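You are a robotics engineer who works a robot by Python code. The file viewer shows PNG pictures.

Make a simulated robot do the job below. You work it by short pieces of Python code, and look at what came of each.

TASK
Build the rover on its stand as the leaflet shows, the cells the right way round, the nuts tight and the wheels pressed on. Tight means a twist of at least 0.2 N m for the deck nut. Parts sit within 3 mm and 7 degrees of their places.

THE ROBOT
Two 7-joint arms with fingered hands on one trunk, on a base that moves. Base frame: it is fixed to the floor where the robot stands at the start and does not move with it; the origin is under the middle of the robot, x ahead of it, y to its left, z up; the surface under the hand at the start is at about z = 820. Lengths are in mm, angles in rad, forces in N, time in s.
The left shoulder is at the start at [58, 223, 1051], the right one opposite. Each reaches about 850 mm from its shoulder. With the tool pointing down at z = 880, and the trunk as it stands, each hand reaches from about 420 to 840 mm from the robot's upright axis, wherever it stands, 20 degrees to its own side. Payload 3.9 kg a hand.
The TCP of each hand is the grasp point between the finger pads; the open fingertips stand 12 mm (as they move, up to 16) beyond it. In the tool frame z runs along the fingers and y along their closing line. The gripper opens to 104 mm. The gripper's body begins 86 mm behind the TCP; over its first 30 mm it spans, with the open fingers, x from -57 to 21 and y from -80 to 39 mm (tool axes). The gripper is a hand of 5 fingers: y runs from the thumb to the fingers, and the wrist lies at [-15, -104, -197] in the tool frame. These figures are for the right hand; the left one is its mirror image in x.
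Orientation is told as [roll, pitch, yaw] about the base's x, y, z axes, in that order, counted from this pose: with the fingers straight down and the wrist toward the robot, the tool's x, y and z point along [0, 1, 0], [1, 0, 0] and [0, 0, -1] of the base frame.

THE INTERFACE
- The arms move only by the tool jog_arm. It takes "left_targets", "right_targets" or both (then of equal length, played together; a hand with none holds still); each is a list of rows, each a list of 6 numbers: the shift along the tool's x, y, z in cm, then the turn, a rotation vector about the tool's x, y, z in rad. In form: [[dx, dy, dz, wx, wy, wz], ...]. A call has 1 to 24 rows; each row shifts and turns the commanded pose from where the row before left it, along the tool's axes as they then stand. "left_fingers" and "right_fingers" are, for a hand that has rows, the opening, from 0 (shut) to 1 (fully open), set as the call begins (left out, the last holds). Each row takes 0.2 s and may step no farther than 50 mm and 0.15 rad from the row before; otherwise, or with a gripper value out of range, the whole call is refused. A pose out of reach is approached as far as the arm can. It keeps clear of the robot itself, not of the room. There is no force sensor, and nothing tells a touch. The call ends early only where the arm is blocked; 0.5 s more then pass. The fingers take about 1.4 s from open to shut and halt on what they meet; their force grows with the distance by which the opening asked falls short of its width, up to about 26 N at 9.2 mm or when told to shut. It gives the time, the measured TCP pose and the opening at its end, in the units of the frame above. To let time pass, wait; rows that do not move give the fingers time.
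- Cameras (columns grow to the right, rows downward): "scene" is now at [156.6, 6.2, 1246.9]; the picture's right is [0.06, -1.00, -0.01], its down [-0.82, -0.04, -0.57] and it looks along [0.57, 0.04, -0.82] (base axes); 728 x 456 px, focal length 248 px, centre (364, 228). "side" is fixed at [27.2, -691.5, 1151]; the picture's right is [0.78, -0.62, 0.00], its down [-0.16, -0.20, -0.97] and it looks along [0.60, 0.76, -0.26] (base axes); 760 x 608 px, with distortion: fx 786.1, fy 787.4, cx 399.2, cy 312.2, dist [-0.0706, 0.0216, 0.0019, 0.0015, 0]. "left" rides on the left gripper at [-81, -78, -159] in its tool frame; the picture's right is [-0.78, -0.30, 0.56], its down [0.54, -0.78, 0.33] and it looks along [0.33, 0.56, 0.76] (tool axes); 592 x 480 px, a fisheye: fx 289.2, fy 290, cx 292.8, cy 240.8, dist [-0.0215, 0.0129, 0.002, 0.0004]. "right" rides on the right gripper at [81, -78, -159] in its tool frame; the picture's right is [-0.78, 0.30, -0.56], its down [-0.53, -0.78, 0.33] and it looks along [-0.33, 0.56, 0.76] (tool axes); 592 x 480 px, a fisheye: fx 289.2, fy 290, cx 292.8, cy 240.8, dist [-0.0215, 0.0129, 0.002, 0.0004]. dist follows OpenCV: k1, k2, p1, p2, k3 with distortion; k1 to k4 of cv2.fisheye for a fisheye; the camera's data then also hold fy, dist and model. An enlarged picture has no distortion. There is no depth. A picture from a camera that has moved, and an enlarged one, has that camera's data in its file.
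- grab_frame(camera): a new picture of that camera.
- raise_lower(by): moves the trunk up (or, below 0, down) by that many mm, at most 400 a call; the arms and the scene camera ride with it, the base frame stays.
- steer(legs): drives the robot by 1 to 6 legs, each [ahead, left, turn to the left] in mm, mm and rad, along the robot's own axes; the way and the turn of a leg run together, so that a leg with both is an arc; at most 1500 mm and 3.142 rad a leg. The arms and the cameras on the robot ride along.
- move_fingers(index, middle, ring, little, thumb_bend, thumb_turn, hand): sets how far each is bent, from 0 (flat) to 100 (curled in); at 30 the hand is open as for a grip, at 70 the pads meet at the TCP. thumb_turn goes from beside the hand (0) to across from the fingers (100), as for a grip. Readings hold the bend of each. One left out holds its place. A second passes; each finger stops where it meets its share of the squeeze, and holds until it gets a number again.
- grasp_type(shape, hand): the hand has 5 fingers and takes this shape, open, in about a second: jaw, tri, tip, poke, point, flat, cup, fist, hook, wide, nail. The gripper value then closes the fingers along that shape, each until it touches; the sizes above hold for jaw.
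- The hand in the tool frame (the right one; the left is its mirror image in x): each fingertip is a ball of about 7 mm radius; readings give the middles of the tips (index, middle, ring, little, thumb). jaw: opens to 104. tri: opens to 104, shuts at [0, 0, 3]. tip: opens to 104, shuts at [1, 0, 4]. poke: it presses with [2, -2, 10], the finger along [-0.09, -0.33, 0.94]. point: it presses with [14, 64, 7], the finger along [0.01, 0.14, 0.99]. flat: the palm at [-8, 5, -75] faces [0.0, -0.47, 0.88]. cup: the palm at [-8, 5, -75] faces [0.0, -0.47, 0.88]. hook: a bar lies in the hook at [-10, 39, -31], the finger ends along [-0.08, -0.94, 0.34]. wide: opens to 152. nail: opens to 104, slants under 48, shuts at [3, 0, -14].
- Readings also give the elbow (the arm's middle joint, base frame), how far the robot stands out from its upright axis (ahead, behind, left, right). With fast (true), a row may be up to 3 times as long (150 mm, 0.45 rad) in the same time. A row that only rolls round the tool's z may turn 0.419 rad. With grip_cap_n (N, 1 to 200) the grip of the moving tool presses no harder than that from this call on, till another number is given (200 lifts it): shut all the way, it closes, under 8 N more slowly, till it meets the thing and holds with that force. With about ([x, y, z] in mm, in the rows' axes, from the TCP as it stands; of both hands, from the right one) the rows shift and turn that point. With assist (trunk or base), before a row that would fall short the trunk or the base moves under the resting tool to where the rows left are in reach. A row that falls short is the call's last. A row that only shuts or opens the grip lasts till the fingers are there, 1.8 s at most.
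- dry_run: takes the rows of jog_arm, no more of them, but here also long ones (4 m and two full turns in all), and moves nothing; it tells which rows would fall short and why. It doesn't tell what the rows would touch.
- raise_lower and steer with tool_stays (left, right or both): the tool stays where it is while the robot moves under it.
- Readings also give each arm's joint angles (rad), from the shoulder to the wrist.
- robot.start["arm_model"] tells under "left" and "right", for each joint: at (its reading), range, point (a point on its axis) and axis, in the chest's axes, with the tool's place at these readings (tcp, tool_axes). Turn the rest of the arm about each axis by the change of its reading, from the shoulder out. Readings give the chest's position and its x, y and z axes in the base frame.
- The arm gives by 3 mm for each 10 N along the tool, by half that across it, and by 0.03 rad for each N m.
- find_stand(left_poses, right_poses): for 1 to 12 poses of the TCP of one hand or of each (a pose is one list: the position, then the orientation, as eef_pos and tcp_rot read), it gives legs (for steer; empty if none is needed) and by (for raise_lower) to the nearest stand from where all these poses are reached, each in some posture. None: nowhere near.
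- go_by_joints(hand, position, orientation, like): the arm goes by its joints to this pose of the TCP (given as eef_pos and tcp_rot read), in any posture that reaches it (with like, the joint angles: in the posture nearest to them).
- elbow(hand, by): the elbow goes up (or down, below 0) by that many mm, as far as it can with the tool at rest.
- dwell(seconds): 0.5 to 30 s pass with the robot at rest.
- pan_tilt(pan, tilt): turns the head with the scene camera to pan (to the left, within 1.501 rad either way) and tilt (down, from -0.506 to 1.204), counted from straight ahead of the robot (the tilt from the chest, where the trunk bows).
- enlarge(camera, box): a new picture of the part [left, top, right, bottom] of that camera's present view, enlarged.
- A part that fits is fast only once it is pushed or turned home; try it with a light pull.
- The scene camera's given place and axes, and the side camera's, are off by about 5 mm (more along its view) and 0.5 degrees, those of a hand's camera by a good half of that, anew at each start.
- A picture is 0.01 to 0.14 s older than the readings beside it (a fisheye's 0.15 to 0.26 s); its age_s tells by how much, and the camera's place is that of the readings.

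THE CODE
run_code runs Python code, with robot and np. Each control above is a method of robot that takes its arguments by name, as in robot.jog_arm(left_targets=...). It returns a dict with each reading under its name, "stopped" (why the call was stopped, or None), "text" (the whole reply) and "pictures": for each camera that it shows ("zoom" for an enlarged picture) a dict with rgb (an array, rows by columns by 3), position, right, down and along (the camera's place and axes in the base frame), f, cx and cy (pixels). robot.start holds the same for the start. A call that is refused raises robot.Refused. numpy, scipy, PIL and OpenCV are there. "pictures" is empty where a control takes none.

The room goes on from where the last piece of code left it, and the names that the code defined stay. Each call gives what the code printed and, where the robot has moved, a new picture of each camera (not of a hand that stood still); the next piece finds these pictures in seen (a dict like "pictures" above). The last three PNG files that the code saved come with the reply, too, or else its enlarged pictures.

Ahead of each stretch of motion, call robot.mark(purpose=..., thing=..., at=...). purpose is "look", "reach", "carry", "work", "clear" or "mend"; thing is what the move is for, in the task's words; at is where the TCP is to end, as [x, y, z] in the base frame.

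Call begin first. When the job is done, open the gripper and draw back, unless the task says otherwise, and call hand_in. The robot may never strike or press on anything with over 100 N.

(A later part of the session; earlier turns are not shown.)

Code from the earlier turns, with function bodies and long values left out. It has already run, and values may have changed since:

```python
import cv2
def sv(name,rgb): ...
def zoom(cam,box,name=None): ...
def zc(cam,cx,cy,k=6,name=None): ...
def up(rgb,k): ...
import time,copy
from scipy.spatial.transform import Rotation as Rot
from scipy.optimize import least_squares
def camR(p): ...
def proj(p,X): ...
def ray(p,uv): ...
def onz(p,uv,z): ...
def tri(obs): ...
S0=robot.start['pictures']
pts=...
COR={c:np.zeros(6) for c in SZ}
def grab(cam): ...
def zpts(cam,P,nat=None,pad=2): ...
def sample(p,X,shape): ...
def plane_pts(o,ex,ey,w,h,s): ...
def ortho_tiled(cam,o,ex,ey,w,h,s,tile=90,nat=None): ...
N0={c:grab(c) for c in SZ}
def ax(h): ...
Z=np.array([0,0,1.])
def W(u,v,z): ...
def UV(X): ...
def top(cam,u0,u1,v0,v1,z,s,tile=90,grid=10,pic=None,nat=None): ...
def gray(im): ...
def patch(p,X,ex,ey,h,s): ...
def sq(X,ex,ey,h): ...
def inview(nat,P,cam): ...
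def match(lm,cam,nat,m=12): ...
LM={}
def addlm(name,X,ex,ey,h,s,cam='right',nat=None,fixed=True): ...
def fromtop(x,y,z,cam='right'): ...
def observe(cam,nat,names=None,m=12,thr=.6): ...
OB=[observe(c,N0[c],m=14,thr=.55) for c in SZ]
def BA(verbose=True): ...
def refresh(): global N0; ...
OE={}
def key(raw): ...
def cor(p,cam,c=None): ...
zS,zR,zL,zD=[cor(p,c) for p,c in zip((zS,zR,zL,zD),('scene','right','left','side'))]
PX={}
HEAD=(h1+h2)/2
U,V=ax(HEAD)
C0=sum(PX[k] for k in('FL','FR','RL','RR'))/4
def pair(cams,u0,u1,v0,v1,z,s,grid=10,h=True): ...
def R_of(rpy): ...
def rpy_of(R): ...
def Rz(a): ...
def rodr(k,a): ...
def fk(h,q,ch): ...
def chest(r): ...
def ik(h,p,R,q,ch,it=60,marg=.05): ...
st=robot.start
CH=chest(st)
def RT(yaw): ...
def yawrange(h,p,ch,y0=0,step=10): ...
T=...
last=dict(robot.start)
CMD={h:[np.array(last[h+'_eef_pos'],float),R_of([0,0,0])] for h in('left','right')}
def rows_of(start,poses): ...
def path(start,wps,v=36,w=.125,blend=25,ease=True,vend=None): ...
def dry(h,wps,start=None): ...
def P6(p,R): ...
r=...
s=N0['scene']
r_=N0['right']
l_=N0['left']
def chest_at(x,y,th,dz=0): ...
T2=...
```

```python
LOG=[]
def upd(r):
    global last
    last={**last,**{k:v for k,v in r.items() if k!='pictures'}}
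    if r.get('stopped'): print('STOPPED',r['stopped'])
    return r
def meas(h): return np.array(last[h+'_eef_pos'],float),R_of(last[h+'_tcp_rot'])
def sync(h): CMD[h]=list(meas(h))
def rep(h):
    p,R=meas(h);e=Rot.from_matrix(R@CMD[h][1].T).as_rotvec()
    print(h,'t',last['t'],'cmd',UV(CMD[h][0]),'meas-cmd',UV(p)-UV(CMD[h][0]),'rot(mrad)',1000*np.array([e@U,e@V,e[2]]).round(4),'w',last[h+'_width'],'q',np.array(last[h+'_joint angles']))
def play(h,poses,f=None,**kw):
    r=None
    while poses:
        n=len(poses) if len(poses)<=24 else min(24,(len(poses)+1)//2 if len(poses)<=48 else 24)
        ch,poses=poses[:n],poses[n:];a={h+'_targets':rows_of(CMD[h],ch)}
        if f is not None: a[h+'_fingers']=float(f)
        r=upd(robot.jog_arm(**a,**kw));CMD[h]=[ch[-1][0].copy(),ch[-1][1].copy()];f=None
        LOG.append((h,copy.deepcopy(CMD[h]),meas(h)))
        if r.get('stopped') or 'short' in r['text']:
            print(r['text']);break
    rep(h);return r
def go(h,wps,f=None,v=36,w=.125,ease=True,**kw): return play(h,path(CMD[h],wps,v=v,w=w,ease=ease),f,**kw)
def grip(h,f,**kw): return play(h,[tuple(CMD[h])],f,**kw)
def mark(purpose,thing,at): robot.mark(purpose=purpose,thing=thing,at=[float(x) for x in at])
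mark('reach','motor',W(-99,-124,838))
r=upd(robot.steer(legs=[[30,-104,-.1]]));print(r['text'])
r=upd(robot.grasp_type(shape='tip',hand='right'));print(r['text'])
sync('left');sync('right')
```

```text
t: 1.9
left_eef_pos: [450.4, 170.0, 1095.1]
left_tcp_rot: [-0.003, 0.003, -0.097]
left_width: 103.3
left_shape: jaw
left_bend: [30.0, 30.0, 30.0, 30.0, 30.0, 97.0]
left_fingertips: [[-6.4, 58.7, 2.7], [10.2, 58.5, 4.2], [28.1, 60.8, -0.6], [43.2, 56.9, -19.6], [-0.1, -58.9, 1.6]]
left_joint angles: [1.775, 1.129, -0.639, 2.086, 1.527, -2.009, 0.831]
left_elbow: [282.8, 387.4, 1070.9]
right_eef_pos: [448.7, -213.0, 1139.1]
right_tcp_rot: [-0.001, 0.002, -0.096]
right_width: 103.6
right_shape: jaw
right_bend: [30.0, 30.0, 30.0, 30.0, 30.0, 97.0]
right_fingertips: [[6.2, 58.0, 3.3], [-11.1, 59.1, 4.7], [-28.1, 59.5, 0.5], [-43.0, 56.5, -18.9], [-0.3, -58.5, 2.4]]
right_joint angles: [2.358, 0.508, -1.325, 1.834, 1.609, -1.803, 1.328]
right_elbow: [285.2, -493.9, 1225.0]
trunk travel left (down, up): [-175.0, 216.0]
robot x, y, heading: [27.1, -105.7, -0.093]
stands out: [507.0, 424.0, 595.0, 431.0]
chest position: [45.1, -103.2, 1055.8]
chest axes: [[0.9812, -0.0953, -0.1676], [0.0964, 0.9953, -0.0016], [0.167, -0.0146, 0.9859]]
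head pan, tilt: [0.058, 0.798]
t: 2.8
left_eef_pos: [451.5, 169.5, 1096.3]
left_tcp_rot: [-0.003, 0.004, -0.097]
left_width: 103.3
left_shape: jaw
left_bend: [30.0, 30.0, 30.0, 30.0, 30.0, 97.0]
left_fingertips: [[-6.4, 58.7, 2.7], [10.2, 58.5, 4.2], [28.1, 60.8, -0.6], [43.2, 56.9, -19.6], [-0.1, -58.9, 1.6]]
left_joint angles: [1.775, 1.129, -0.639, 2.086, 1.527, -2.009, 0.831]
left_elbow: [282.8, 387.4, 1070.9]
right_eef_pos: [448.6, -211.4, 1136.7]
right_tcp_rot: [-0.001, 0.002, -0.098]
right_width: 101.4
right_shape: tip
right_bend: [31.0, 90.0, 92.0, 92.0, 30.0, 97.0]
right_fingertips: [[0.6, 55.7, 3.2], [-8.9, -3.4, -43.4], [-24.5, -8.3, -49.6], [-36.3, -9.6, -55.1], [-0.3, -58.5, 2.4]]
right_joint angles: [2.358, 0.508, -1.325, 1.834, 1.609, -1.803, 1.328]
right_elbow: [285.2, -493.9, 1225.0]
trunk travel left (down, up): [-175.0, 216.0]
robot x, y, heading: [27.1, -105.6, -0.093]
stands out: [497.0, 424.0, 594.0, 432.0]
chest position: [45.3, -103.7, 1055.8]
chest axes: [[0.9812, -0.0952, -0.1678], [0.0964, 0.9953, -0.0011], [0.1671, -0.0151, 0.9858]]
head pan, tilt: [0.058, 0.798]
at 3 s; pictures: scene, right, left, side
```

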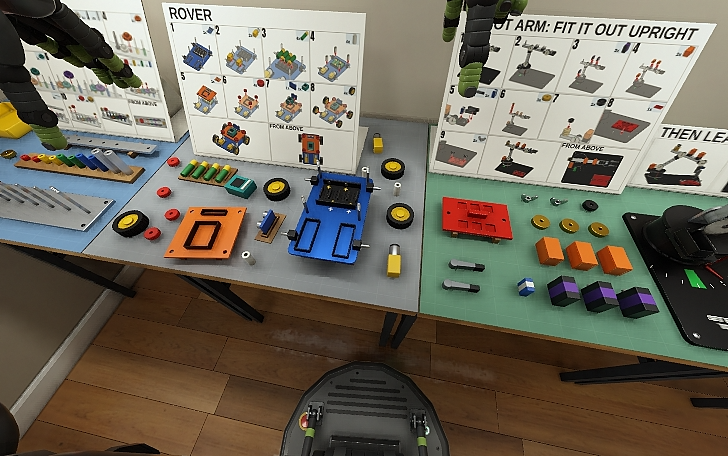

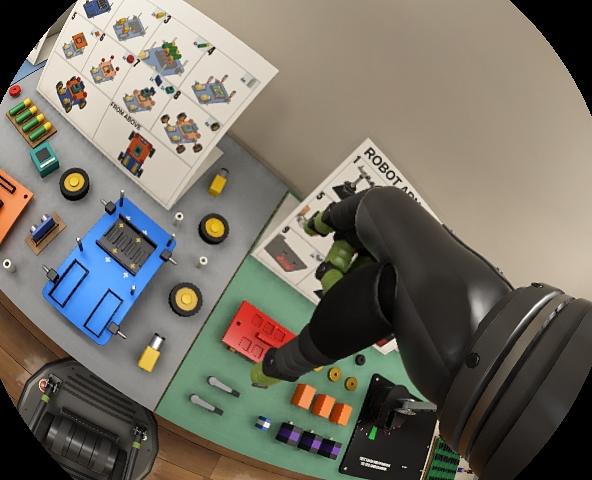

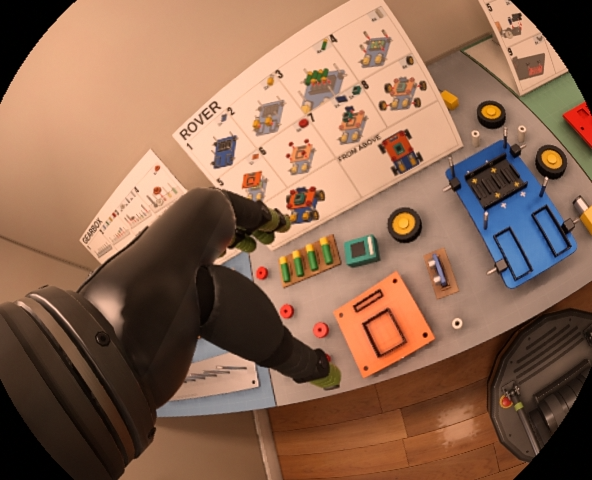

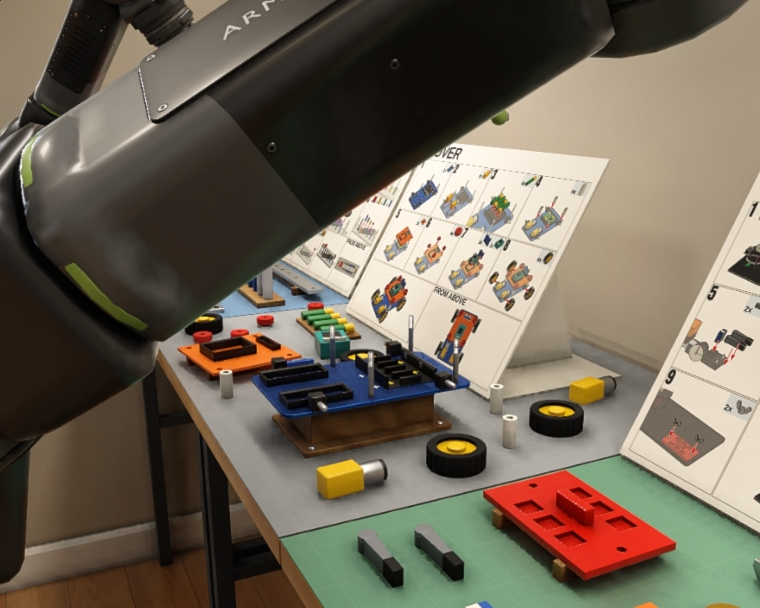

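```python
def retemplate():
    pass
def pnp(o,prior=True):
    P,R=o['raw'];c0=COR[o['cam']];ns=list(o['obs']);Xs=np.array([LM[n]['X'] for n in ns]);D=np.array([o['obs'][n][0] for n in ns])
    def res(e,det=False):
        c=c0+e;R2=R@Rot.from_rotvec(c[:3]).as_matrix();v=Xs-(P+R@c[3:]);d=D@R2.T
        err=v-d*(v*d).sum(1,keepdims=True);en=np.linalg.norm(err,axis=1,keepdims=True)/.12
        if det: return en.ravel()*.12
        return np.r_[(err/.12/(1+en**2/4)**.35).ravel(),e[:3]/.004,e[3:]/1.5]
    e=least_squares(res,np.zeros(6),x_scale=[.003]*3+[1]*3).x;o['e']=e
    return e,dict(zip(ns,res(e,True).round(2)))
def register(cam,names=None,m=7,keep=True,quiet=False):
    nat=grab(cam);k=key(nat['raw'])
    if k in OE: N0[cam]=cor(nat,cam);return N0[cam]
    o=observe(cam,nat,names,m=m,thr=.7)
    if len(o['obs'])<3: print(cam,'too few landmarks',list(o['obs']));N0[cam]=nat;return nat
    e,rs=pnp(o);bad=[n for n in rs if rs[n]>.6]
    for n in bad: del o['obs'][n]
    if bad and len(o['obs'])>=3: e,rs=pnp(o)
    OE[k]=e
    if keep: OB.append(o)
    if not quiet: print(cam,'e',e[:3]*1000,e[3:],'n',len(rs),'med',np.median(list(rs.values())),'bad',bad)
    N0[cam]=cor(nat,cam);return N0[cam]
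del OB[1]['obs']['d4']
REG=['L0','L3','L4','L6','L7','L8','L9','L10','w2','w4','y1','y3','d2','d3','d4','n1','n3','s1','s2','s3']
for c in('scene','left','right'): register(c,REG)
sv('a.png',top('right',20,370,-190,120,820.2,3,tile=130,grid=20,nat=N0['right']))
sv('b.png',top('left',20,370,-190,120,820.2,3,tile=130,grid=20,nat=N0['left']))
sv('c.png',up(zoom('scene',[320,95,440,190])['rgb'],1.5))
```

```text
scene e [-0.21  0.26 -0.31] [ 0.5  -0.01  0.06] n 19 med 0.04 bad []
left e [1.3  0.48 0.29] [-0.08 -0.88 -0.45] n 20 med 0.03 bad []
right e [-2.67 -0.31  0.89] [-0.63  1.03 -1.7 ] n 14 med 0.035 bad []
at 3 s; pictures: a.png, b.png, c.png
```

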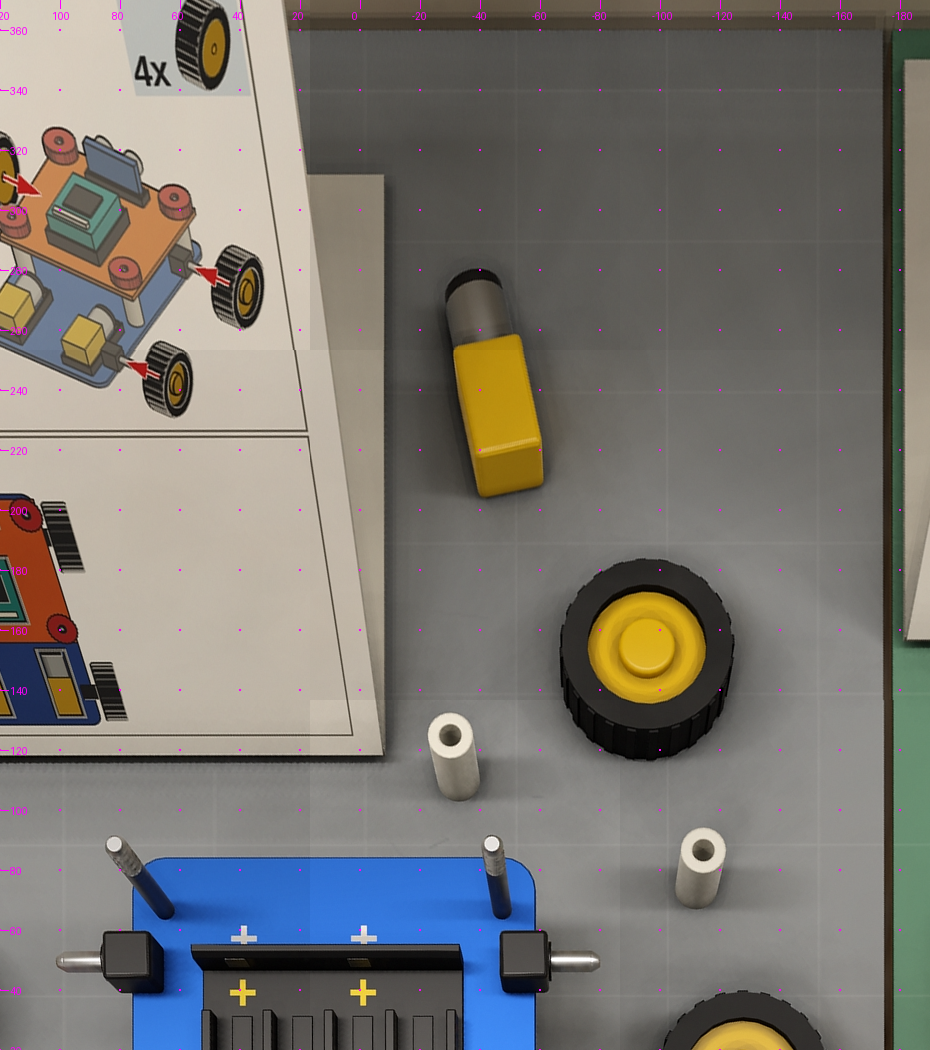

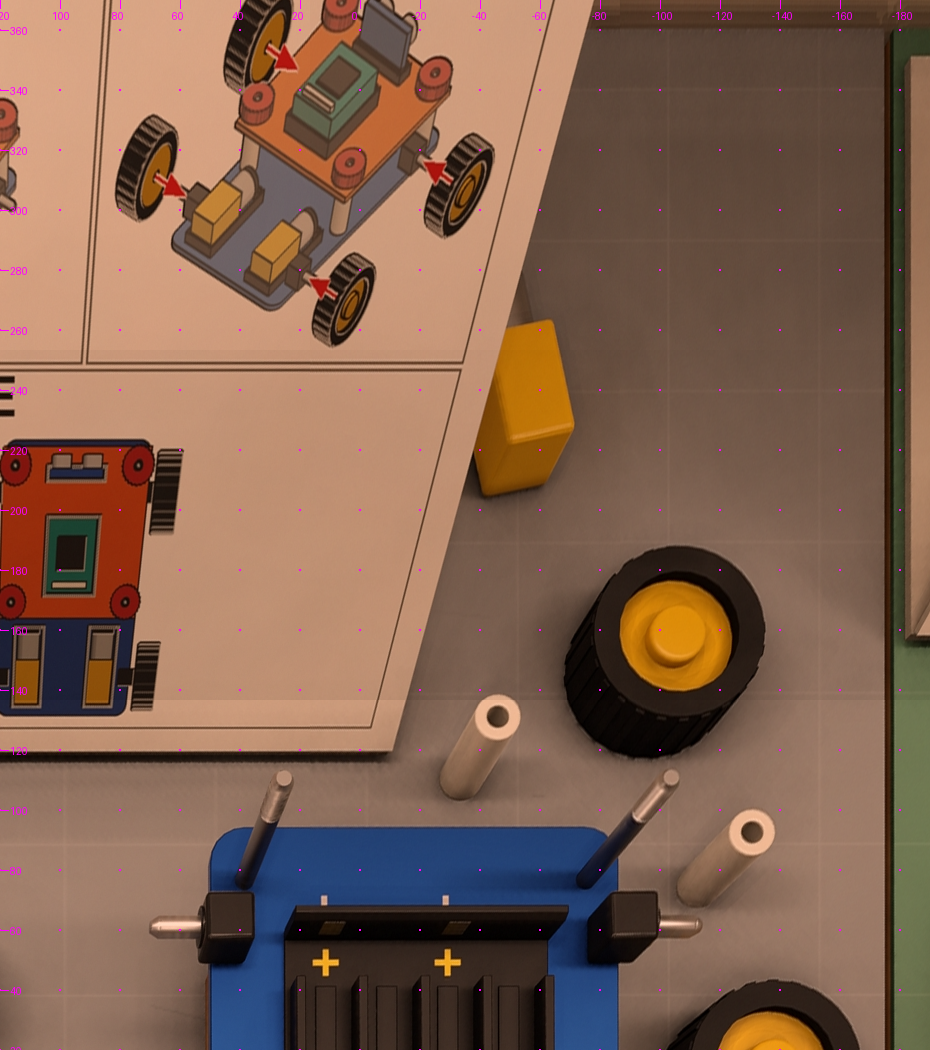

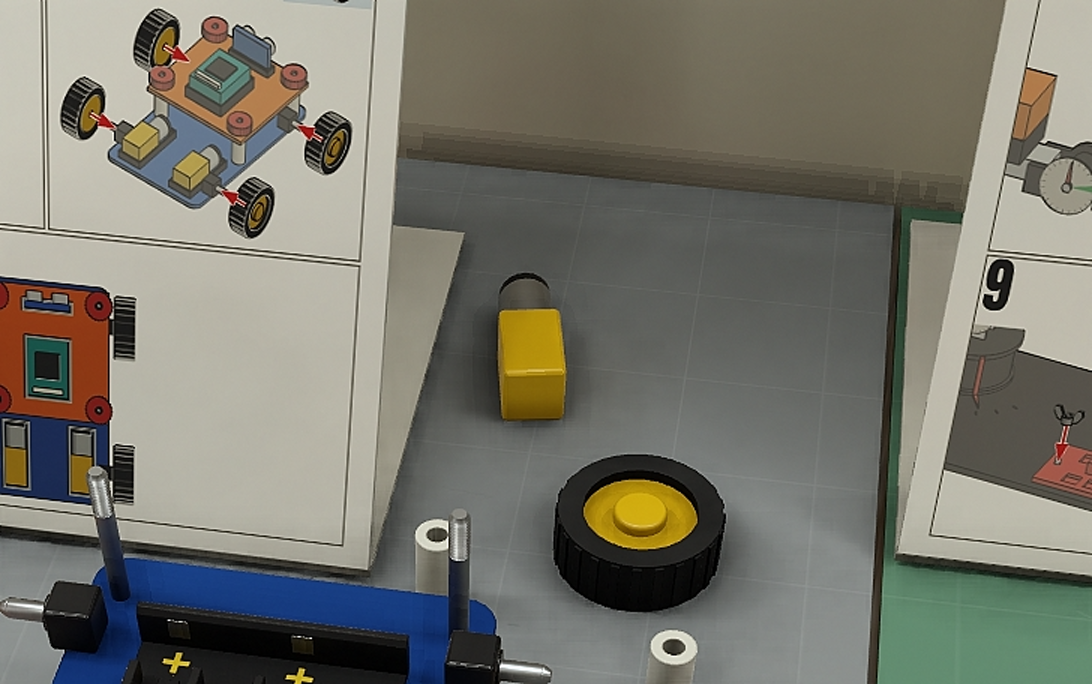

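```python
BA()
def reframe():
    global HEAD,U,V,C0
    OE.clear()
    for o in OB: OE[key(o['raw'])]=o['e']
    refresh()
    Zs=[cor(p,c) for p,c in zip((zS,zR,zL,zD),('scene','right','left','side'))]
    for k,v in pts.items():
        PX[k],e=tri([(p,(np.array(u)+.5)/s-.5) for p,u,s in zip(Zs,v,(1.7,2,2,1.7)) if u])
    d=PX['FL']+PX['FR']-PX['RL']-PX['RR'];h1=np.arctan2(d[1],d[0]);d=PX['FL']-PX['FR']+PX['RL']-PX['RR'];h2=np.arctan2(d[1],d[0])-np.pi/2
    HEAD=(h1+h2)/2;U,V=ax(HEAD);C0=sum(PX[k] for k in('FL','FR','RL','RR'))/4;C0[2]=0
    print('frame',np.degrees(HEAD),C0,[UV(PX[k]) for k in('FL','FR','RL','RR')],'chassis z',LM['w2']['X'][2],'spacer z',[LM[k]['X'][2] for k in('s1','s2','s3') if k in LM])
reframe()
```

```text
scene [-6.78 -1.   -4.79] [3.05 3.65 1.38]
side [-1.8  -0.49 -3.32] [1.61 0.8  2.67]
left [-1.09 -3.08  1.41] [-0.31 -0.55 -1.41]
right [-4.2  -4.01  1.8 ] [-0.35 -0.8  -0.26]
0 scene [-0.32 -0.21 -0.15] [-0.13  0.14 -0.05] med 0.04 {}
1 side [-0. -0. -0.] [0. 0. 0.] med 0.03 {}
2 left [-1.04 -0.8   0.27] [0.04 0.35 0.04] med 0.03 {}
3 right [ 0.64 -0.07  0.06] [ 0.13 -0.43  0.65] med 0.03 {}
4 scene [-0.13  0.15 -0.17] [ 0.2  -0.06  0.08] med 0.02 {}
5 left [0.82 0.18 0.01] [-0.06 -0.39 -0.13] med 0.02 {}
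6 right [-1.49 -0.75  0.3 ] [-0.15  0.38 -0.66] med 0.035 {}
frame -12.157381824557714 [508.8  -73.98   0.  ] [array([ 47.06,  50.27, 916.26]), array([ 47.28, -50.36, 916.69]), array([-47.15,  50.18, 916.86]), array([-47.19, -50.09, 916.71])] chassis z 870.9992640237406 spacer z [np.float64(850.7292799900795), np.float64(850.7154237918852), np.float64(850.7016937532691)]
at 3 s; pictures: none, as the robot has not moved
```

```python
r=go('right',[(W(-98.7,-124.4,880),RT(3.6))],f=0.70)
print(r['right_fingertips'])
register('right',REG);register('scene',REG)
```

```text
right t 5.5 cmd [ -98.7 -124.4  880. ] meas-cmd [ 0.12 -2.53  0.2 ] rot(mrad) [-3.2  3.8  0.4] w 73.6 q [ 2.07  0.39 -1.72  2.4   1.19 -1.63  2.06]
[[0.6, 43.3, 4.3], [-9.0, -4.0, -46.5], [-25.6, -7.7, -54.9], [-35.9, -8.1, -60.6], [0.3, -45.2, 3.4]]
right e [-1.03 -1.27 -0.3 ] [-1.17  0.09 -0.2 ] n 6 med 0.01 bad []
scene e [-0.34 -0.15 -0.15] [ 0.41 -0.21  0.15] n 18 med 0.02 bad []
at 6 s; pictures: scene, right, side, 440_zoom.png, 441_zoom.png, 442_zoom.png
```

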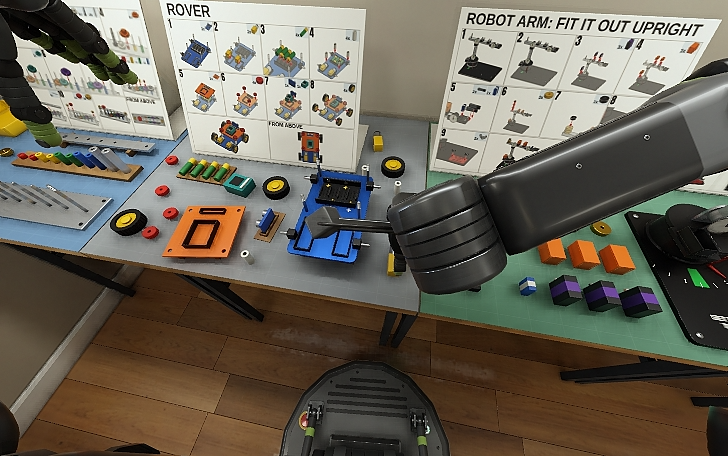

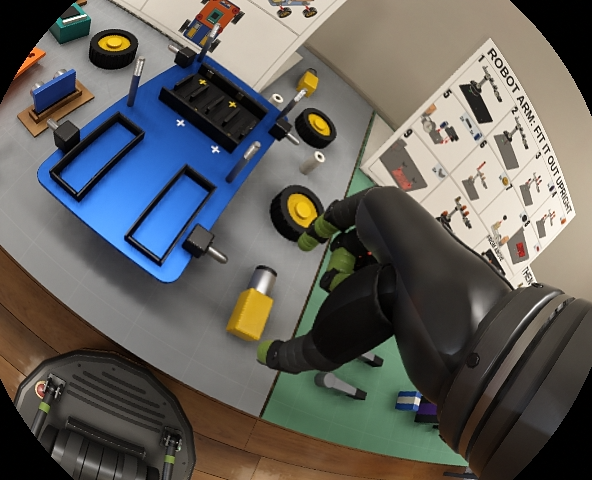

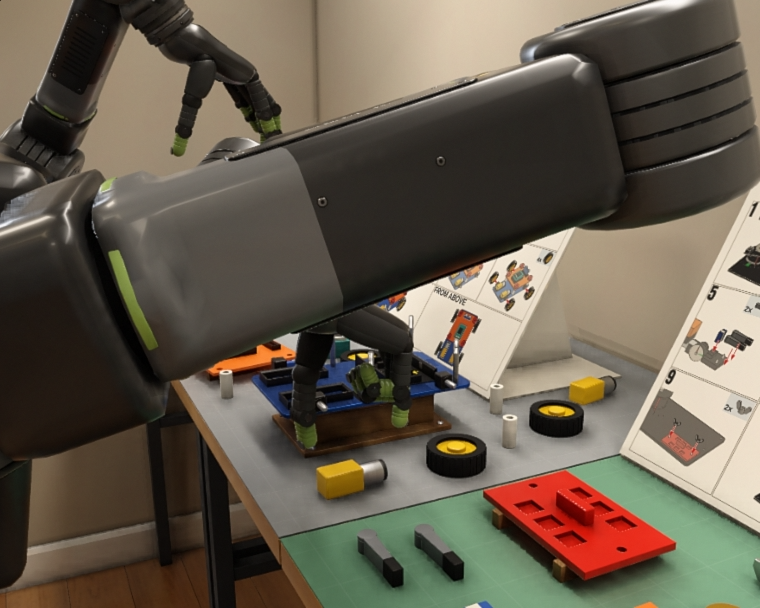

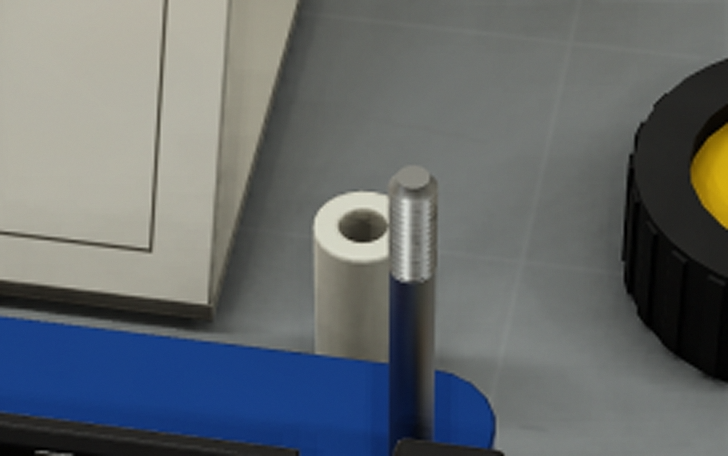

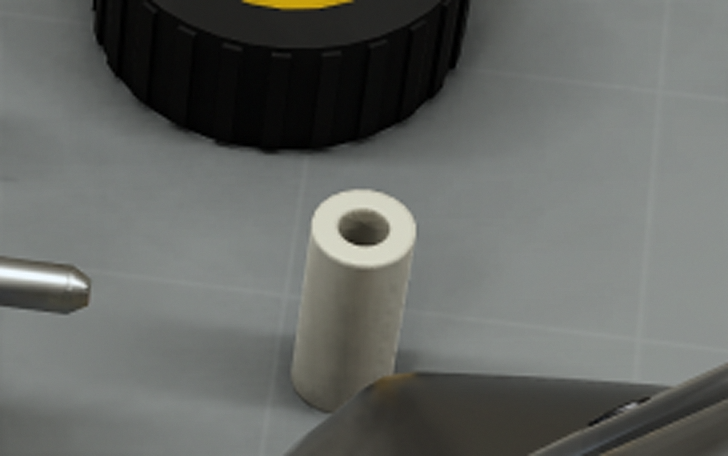

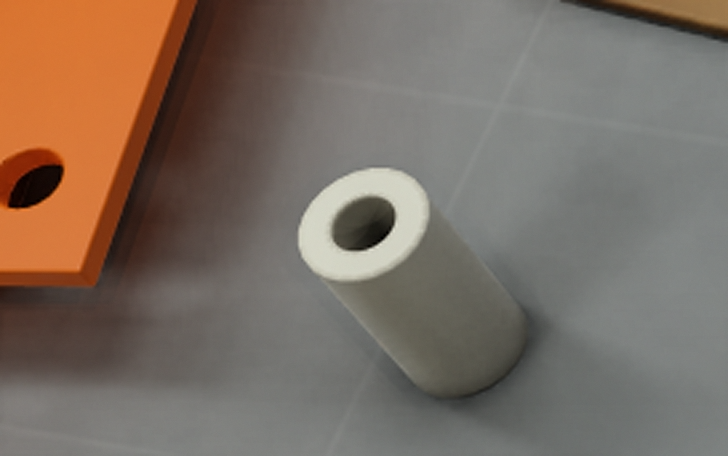

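```python
TM={'right':np.array([81,-78,-159.]),'left':np.array([-81,-78,-159.])}
NOM={'right':[],'left':[]}
def lognom(h,r,p):
    P,R=np.array(r[h+'_eef_pos']),R_of(r[h+'_tcp_rot']);o,Rc=p['raw'] if 'raw' in p else (np.array(p['position']),camR(p))
    NOM[h].append((R.T@(o-P),R.T@Rc))
for h in NOM: lognom(h,st,S0[h]);lognom(h,last,N0[h])
for h in NOM: print(h,[n[0] for n in NOM[h]],[n[1].T.round(3).tolist() for n in NOM[h]])
def nomR(h):
    u,s,vt=np.linalg.svd(sum(n[1] for n in NOM[h]));return u@vt
TOFF={'right':np.zeros(3),'left':np.zeros(3)}
def vtool(h,nat=None):
    nat=nat or N0[h];o,R=nat['raw'];c=COR[h];Rc=camR(nat);P=nat['position']
    R0=Rc@Rot.from_rotvec(c[:3]).as_matrix().T;P0=P-R0@c[3:]
    Rt=R0@nomR(h).T;return P0-Rt@TM[h]+Rt@TOFF[h],Rt
def look(cam,X,half,s,upv=Z,nat=None,pic=None):
    X=np.array(X,float);hw,hh=(half,half) if np.isscalar(half) else half
    nat=nat or N0[cam];o=nat['position'];a=X-o;D=np.linalg.norm(a);a=a/D
    r=np.cross(a,upv);r/=np.linalg.norm(r);d=np.cross(a,r)
    P,sh=plane_pts(X-hw*r-hh*d,r,d,2*hw,2*hh,s);p=pic or zpts(cam,P[::97],nat)
    return dict(rgb=sample(p,P,sh),position=o,right=r,down=d,along=a,f=D*s,cx=hw*s,cy=hh*s,src=p)
def draw(p,lines=(),pts=(),balls=(),col=(255,0,255)):
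    im=p['rgb'].copy()
    for L in lines:
        c=col
        if isinstance(L,tuple): L,c=L
        cv2.polylines(im,[np.round(proj(p,L)*16).astype(np.int32)],False,c,1,cv2.LINE_AA,4)
    for X in pts:
        x,y=np.round(proj(p,X)[0]).astype(int);cv2.drawMarker(im,(int(x),int(y)),(0,255,255),cv2.MARKER_CROSS,9,1)
    for X,rad in balls:
        x,y=proj(p,X)[0];rr=rad*p['f']/np.linalg.norm(X-p['position']);cv2.circle(im,(int(x*16),int(y*16)),int(rr*16),(0,255,255),1,cv2.LINE_AA,4)
    return im
def tips(h,T=None,idx=(0,4)):
    P,R=T or vtool(h);return [P+R@np.array(last[h+'_fingertips'][i]) for i in idx]
def box(c,ex,ey,ez,a,b,h):
    k=[c+i*a/2*ex+j*b/2*ey for i,j in((1,1),(1,-1),(-1,-1),(-1,1),(1,1))];k=np.array(k)
    return [k+h/2*ez,k-h/2*ez]+[np.array([x+h/2*ez,x-h/2*ez]) for x in k[:4]]
def circ(c,n,r):
    n=n/np.linalg.norm(n);a=np.cross(n,[.3,.5,.8]);a/=np.linalg.norm(a);b=np.cross(n,a);t=np.linspace(0,2*np.pi,49)[:,None]
    return c+r*(np.cos(t)*a+np.sin(t)*b)
def motor(c,ex,ez=Z):
    ey=np.cross(ez,ex);return box(c-12*ex,ex,ey,ez,36,22,22)+[circ(c+30*ex,ex,9.5)]
def hs(ims):
    H=max(i.shape[0] for i in ims);return np.hstack([np.pad(i,((0,H-i.shape[0]),(0,4),(0,0))) for i in ims])
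def vs(ims):
    Wd=max(i.shape[1] for i in ims);return np.vstack([np.pad(i,((0,4),(0,Wd-i.shape[1]),(0,0))) for i in ims])
P,R=vtool('right');print('vision tool',UV(P),rpy_of(R)-rpy_of(CMD['right'][1]),'reading',UV(meas('right')[0]))
ZT=820.5
m1=W(-98.7,-124.4,ZT+11);e1=ax(HEAD+np.radians(3.6))[0]
B=[(t,7) for t in tips('right')]
sv('a.png',draw(look('side',W(-98,-125,872),(75,60),9),motor(m1,e1),balls=B))
sv('b.png',draw(look('right',W(-98,-125,860),(70,70),9,upv=U),motor(m1,e1),balls=B))
```

```text
right [array([  79.82,  -78.92, -160.68]), array([  79.38,  -78.26, -160.33])] [[[-0.777, 0.295, -0.555], [-0.533, -0.778, 0.333], [-0.334, 0.555, 0.762]], [[-0.776, 0.295, -0.557], [-0.535, -0.776, 0.335], [-0.333, 0.558, 0.76]]]
left [array([ -80.79,  -78.22, -159.9 ]), array([ -80.83,  -78.82, -158.74])] [[[-0.776, -0.297, 0.556], [0.536, -0.775, 0.334], [0.332, 0.558, 0.761]], [[-0.777, -0.294, 0.557], [0.533, -0.778, 0.333], [0.335, 0.556, 0.761]]]
vision tool [ -99.28 -127.59  880.99] [-0.  0.  0.] reading [ -98.58 -126.93  880.2 ]
at 6 s; pictures: a.png, b.png
```

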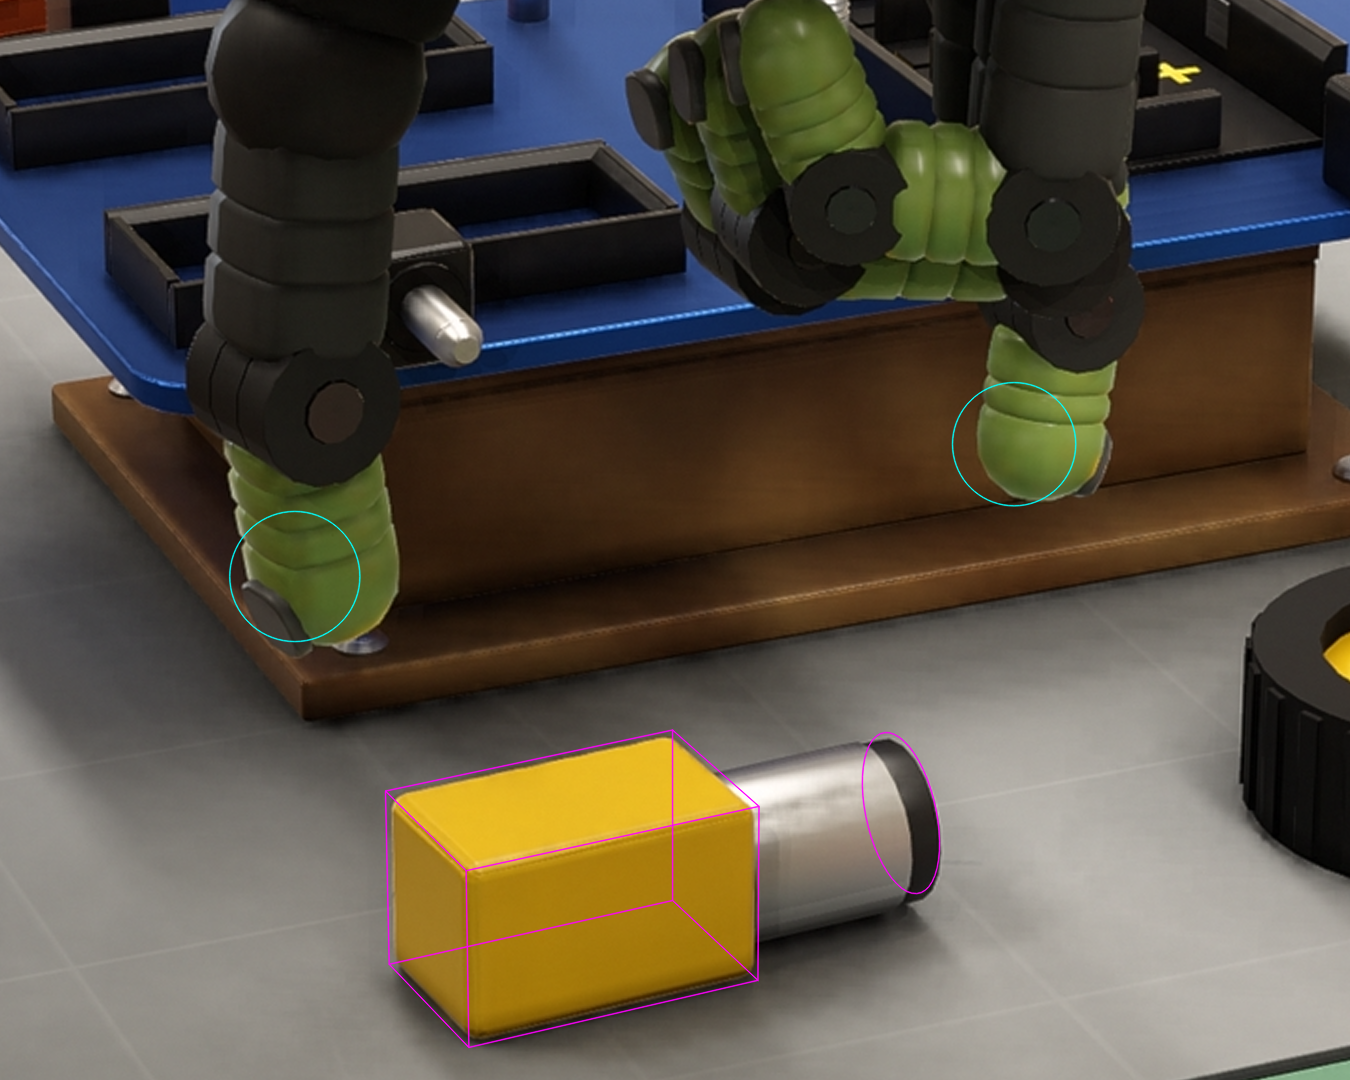

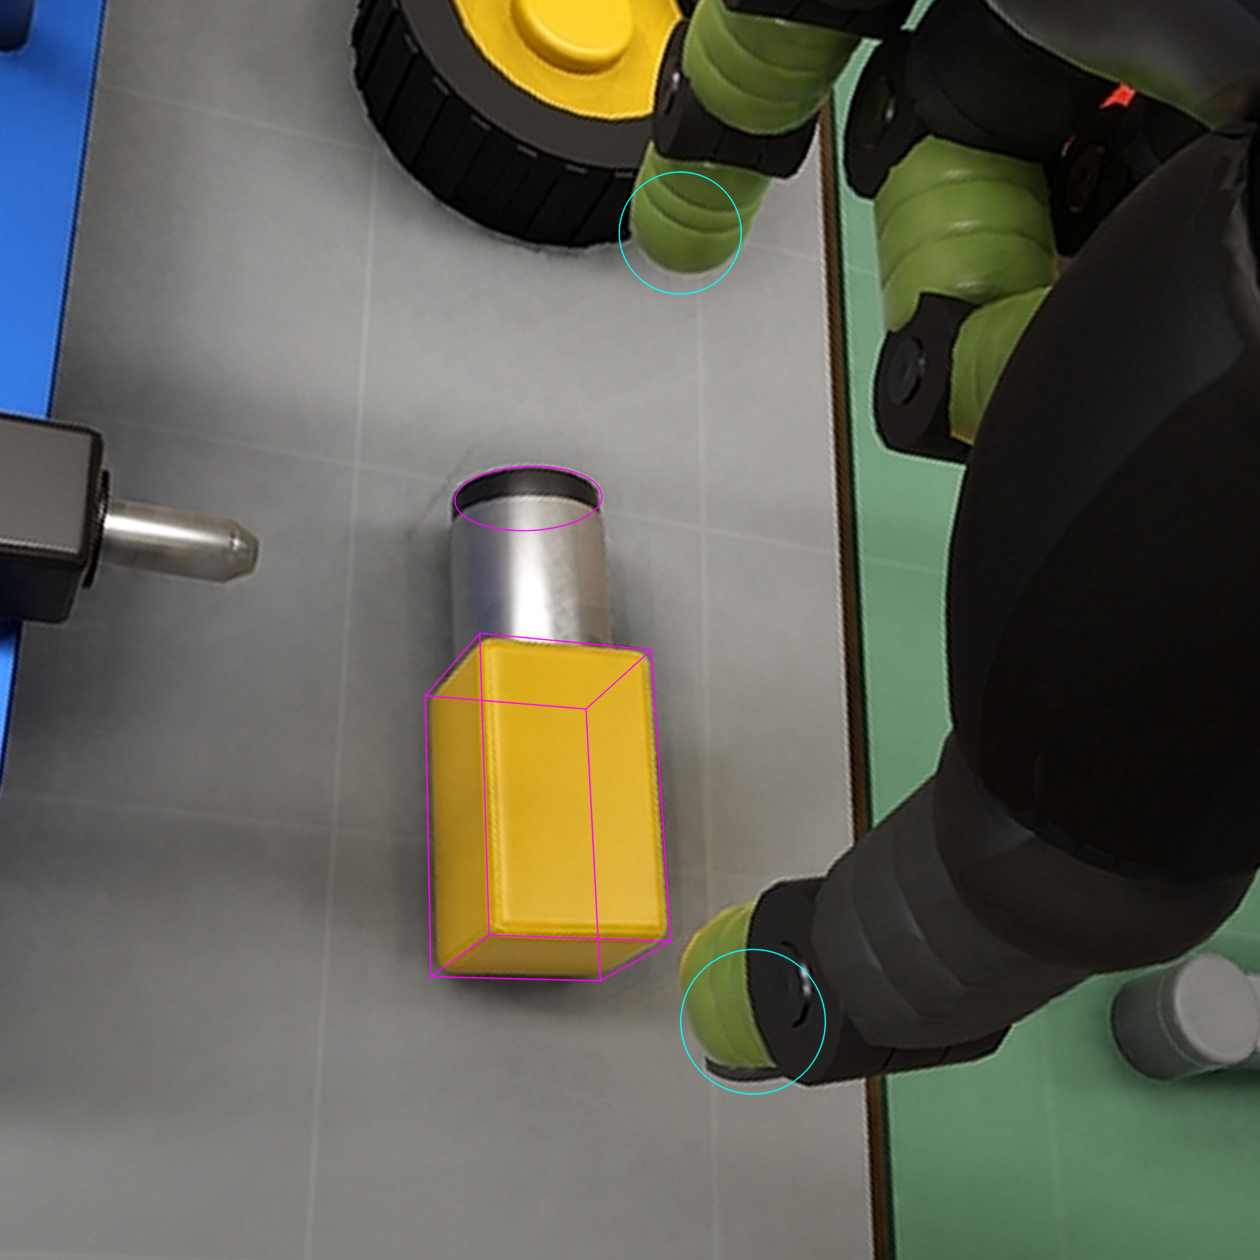

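```python
a=look('side',W(-98,-125,872),(75,60),9);b=look('right',W(-98,-125,860),(70,70),9,upv=U)
P,R=vtool('right');T0=tips('right')
for (ua,ub),t in zip([((1043,436),(692,212)),((325,570),(757,985))],T0):
    X,e=tri([(a,ua),(b,ub)]);print(UV(X),e,'in tool',R.T@(X-P),'off',R.T@(X-t))
```

```text
[ -53.27 -125.49  877.31] [0.24 0.24] in tool [-0.85 46.06  3.48] off [-1.45  2.76 -0.82]
[-141.03 -130.6   878.09] [0.04 0.04] in tool [ -0.32 -41.84   3.08] off [-0.62  3.36 -0.32]
at 6 s; pictures: 446_zoom.png, 447_zoom.png
```

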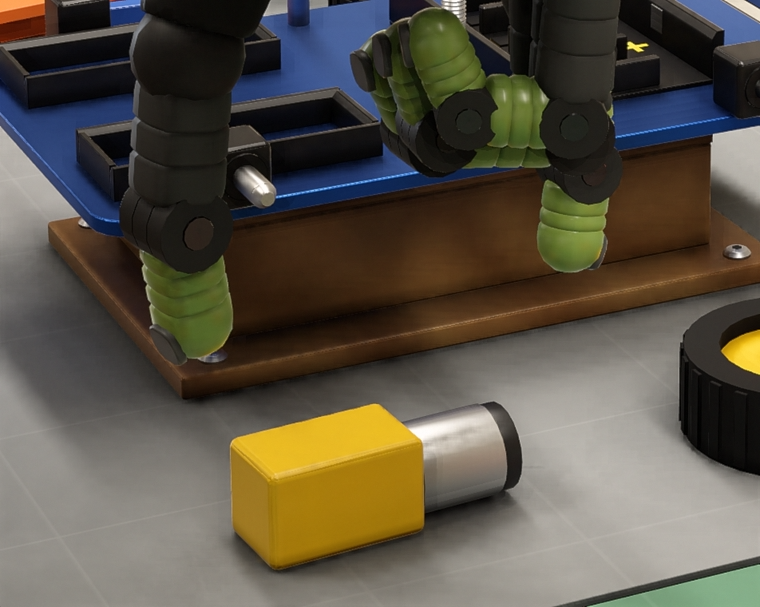

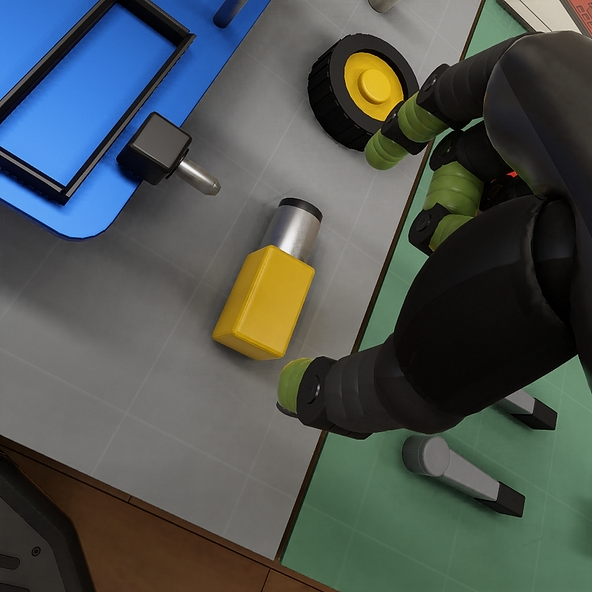

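```python
TOFF['right']=np.array([-.8,2.7,-.5])
P,R=vtool('right')
def onplane(p,uv,P0,n):
    d=ray(p,uv);t=((P0-p['position'])@n)/(d@n);return np.squeeze(p['position']+d*t[:,None])
for nm,uv,x in [('little PIP',(1052,225),-47),('little DIP',(852,207),-44),('ring PIP low',(1070,300),-30),('mid DIP low',(790,310),-12),('ring DIP low',(820,298),-27),('mid phalanx low',(920,297),-11),('ring phalanx low',(920,297),-27),('index DIP',(1085,320),-7),('front',(1132,235),-27)]:
    print(nm,R.T@(onplane(a,uv,P+x*R[:,0],R[:,0])-P))
# view of the hand from the side with tool-frame grid lines in the plane x=-11
L=[]
for y in range(-10,71,10): L.append(np.array([P+R@[-11,y,z] for z in(-60,10)]))
for z in range(-60,11,10): L.append(np.array([P+R@[-11,y,z] for y in(-10,70)]))
sv('a.png',draw(look('side',P+R@[-11,30,-30],55,11),L))
sv('b.png',draw(look('right',P+R@[-11,30,-30],50,11,upv=U),L))
```

```text
little PIP [-47.    16.82 -42.04]
little DIP [-44.    -4.77 -46.52]
ring PIP low [-30.    29.11 -25.71]
mid DIP low [-12.     4.91 -22.35]
ring DIP low [-27.     0.65 -29.75]
mid phalanx low [-11.    21.34 -20.69]
ring phalanx low [-27.    12.57 -27.82]
index DIP [ -7.    44.51 -12.58]
front [-27.    38.28 -30.56]
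at 6 s; pictures: a.png, b.png
```

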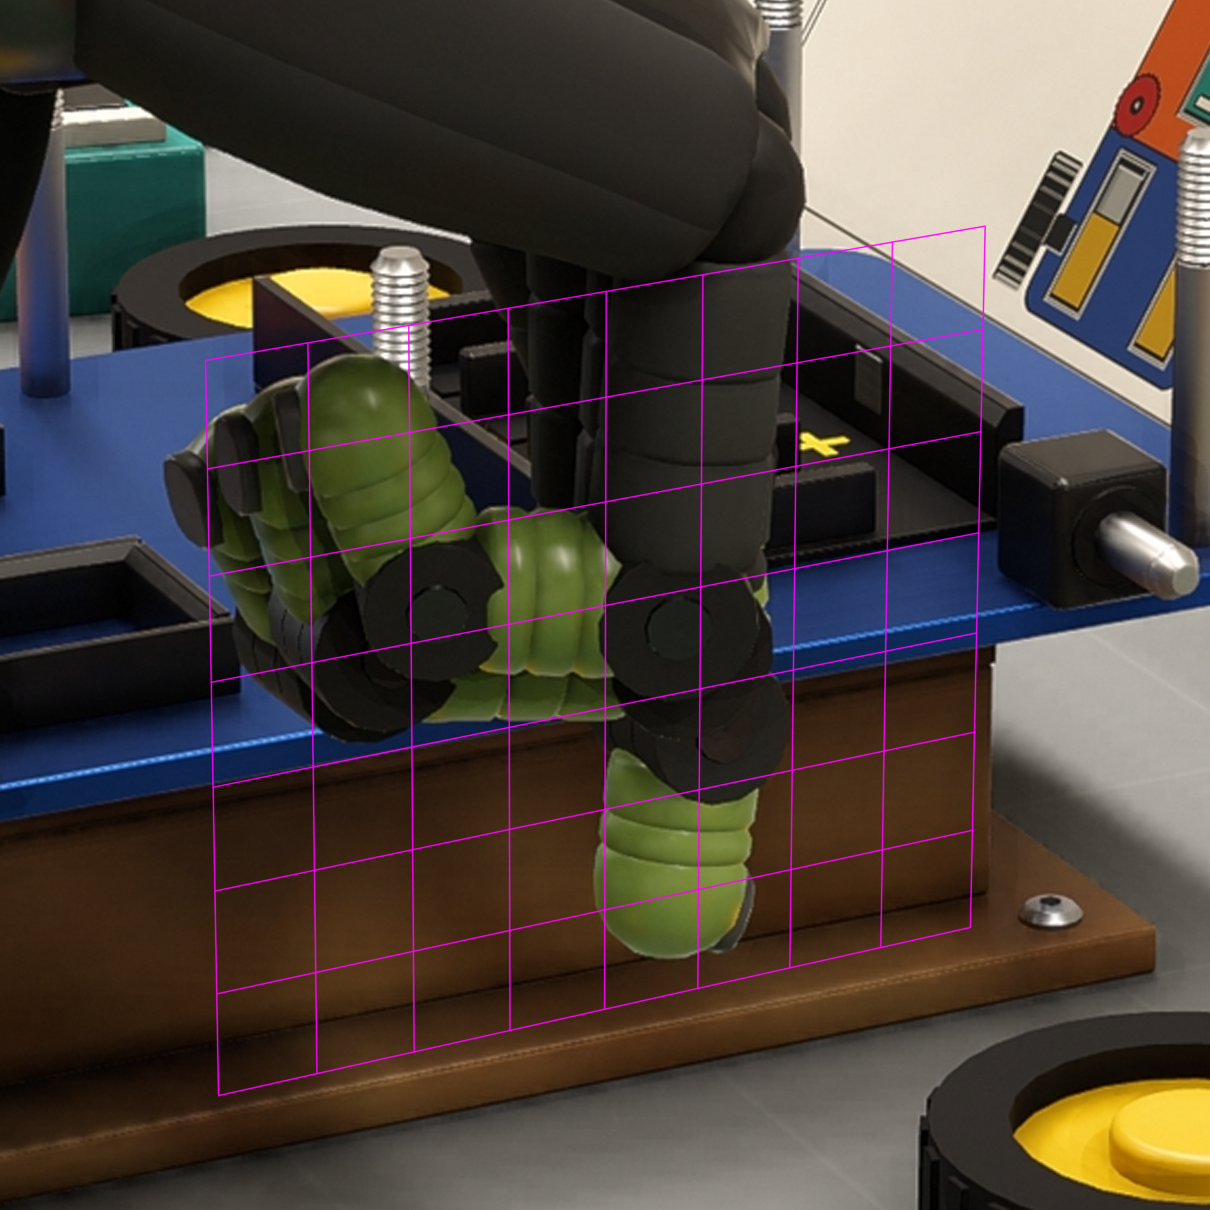

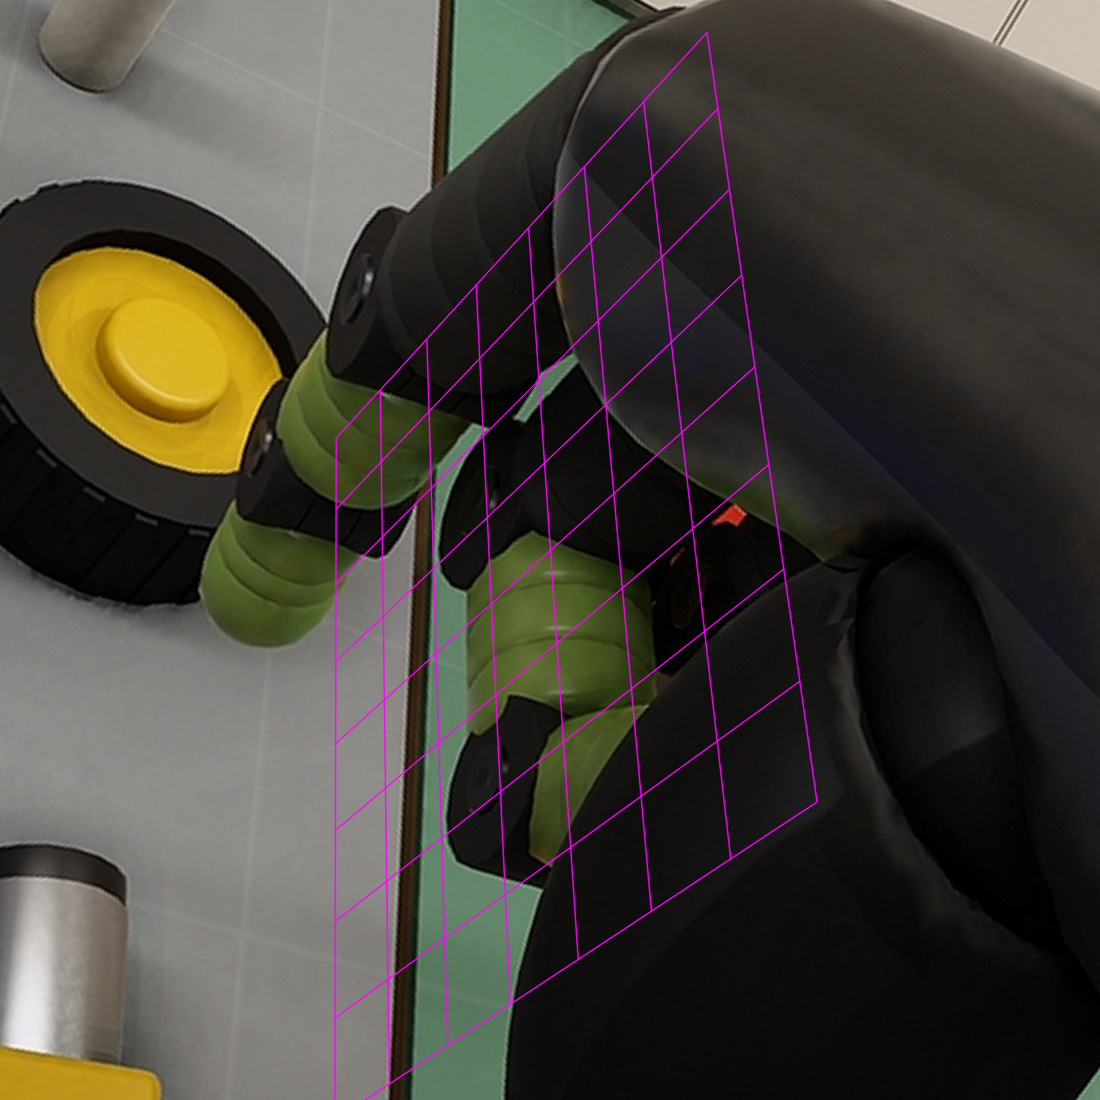

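```python
DEL={'right':[np.zeros(3),np.eye(3)],'left':[np.zeros(3),np.eye(3)]};DLOG=[]
def setdel(h):
    P,R=vtool(h);DEL[h]=[P-CMD[h][0],R@CMD[h][1].T];e=Rot.from_matrix(DEL[h][1]).as_rotvec()
    DLOG.append((h,copy.deepcopy(CMD[h]),(P,R)))
    print(h,'true',UV(P),'true-cmd',UV(P)-UV(CMD[h][0]),'rot mrad',(1000*np.array([e@U,e@V,e[2]])).round(1))
def fix(h,names=None,**k):
    register(h,names or [n for n in REG if n in LM],**k);lognom(h,last,N0[h]);setdel(h)
def tg(h,w): return (np.array(w[0],float)-DEL[h][0],DEL[h][1].T@w[1])+tuple(w[2:])
def mv(h,wps,f=None,**k): return go(h,[tg(h,w) for w in wps],f,**k)
def done(*ims):
    for n,i in zip('abc',ims): sv(n+'.png',i)
    if not ims: sv('a.png',np.zeros((8,8,3),np.uint8))
setdel('right')
mv('right',[(W(-98.7,-124.4,862),RT(3.6)),(W(-98.7,-124.4,839.5),RT(3.6),14)])
r=grip('right',0,grip_cap_n=12);print(r['right_fingertips'])
fix('right')
B=[(t,7) for t in tips('right')]
done(draw(look('side',W(-98,-125,845),(60,40),9),motor(m1,e1),balls=B),draw(look('right',W(-98,-125,835),(50,55),9,upv=U),motor(m1,e1),balls=B))
```

```text
right true [ -96.53 -128.21  881.48] true-cmd [ 2.17 -3.81  1.48] rot mrad [-3.3  4.1  1.4]
right t 6.7 cmd [-100.87 -120.59  838.02] meas-cmd [-2.1  -3.09  2.28] rot(mrad) [-4.9 -2.1  2.8] w 73.6 q [ 1.99  0.35 -1.81  2.41  1.05 -1.64  2.14]
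right t 8.3 cmd [-100.87 -120.59  838.02] meas-cmd [-0.71 -4.32  1.68] rot(mrad) [-4.9 -2.1  2.8] w 54.3 q [ 1.99  0.35 -1.81  2.41  1.05 -1.64  2.14]
[[0.4, 33.4, 4.2], [-8.9, -2.9, -52.0], [-23.7, -7.3, -60.0], [-36.3, -7.0, -66.0], [0.0, -36.4, 3.2]]
right e [-0.57 -0.9  -0.31] [0.06 0.94 0.55] n 6 med 0.02 bad []
right true [ -99.99 -124.77  841.14] true-cmd [ 0.88 -4.18  3.12] rot mrad [-5.4 -0.3  2. ]
at 8 s; pictures: scene, right, side, a.png, b.png
```

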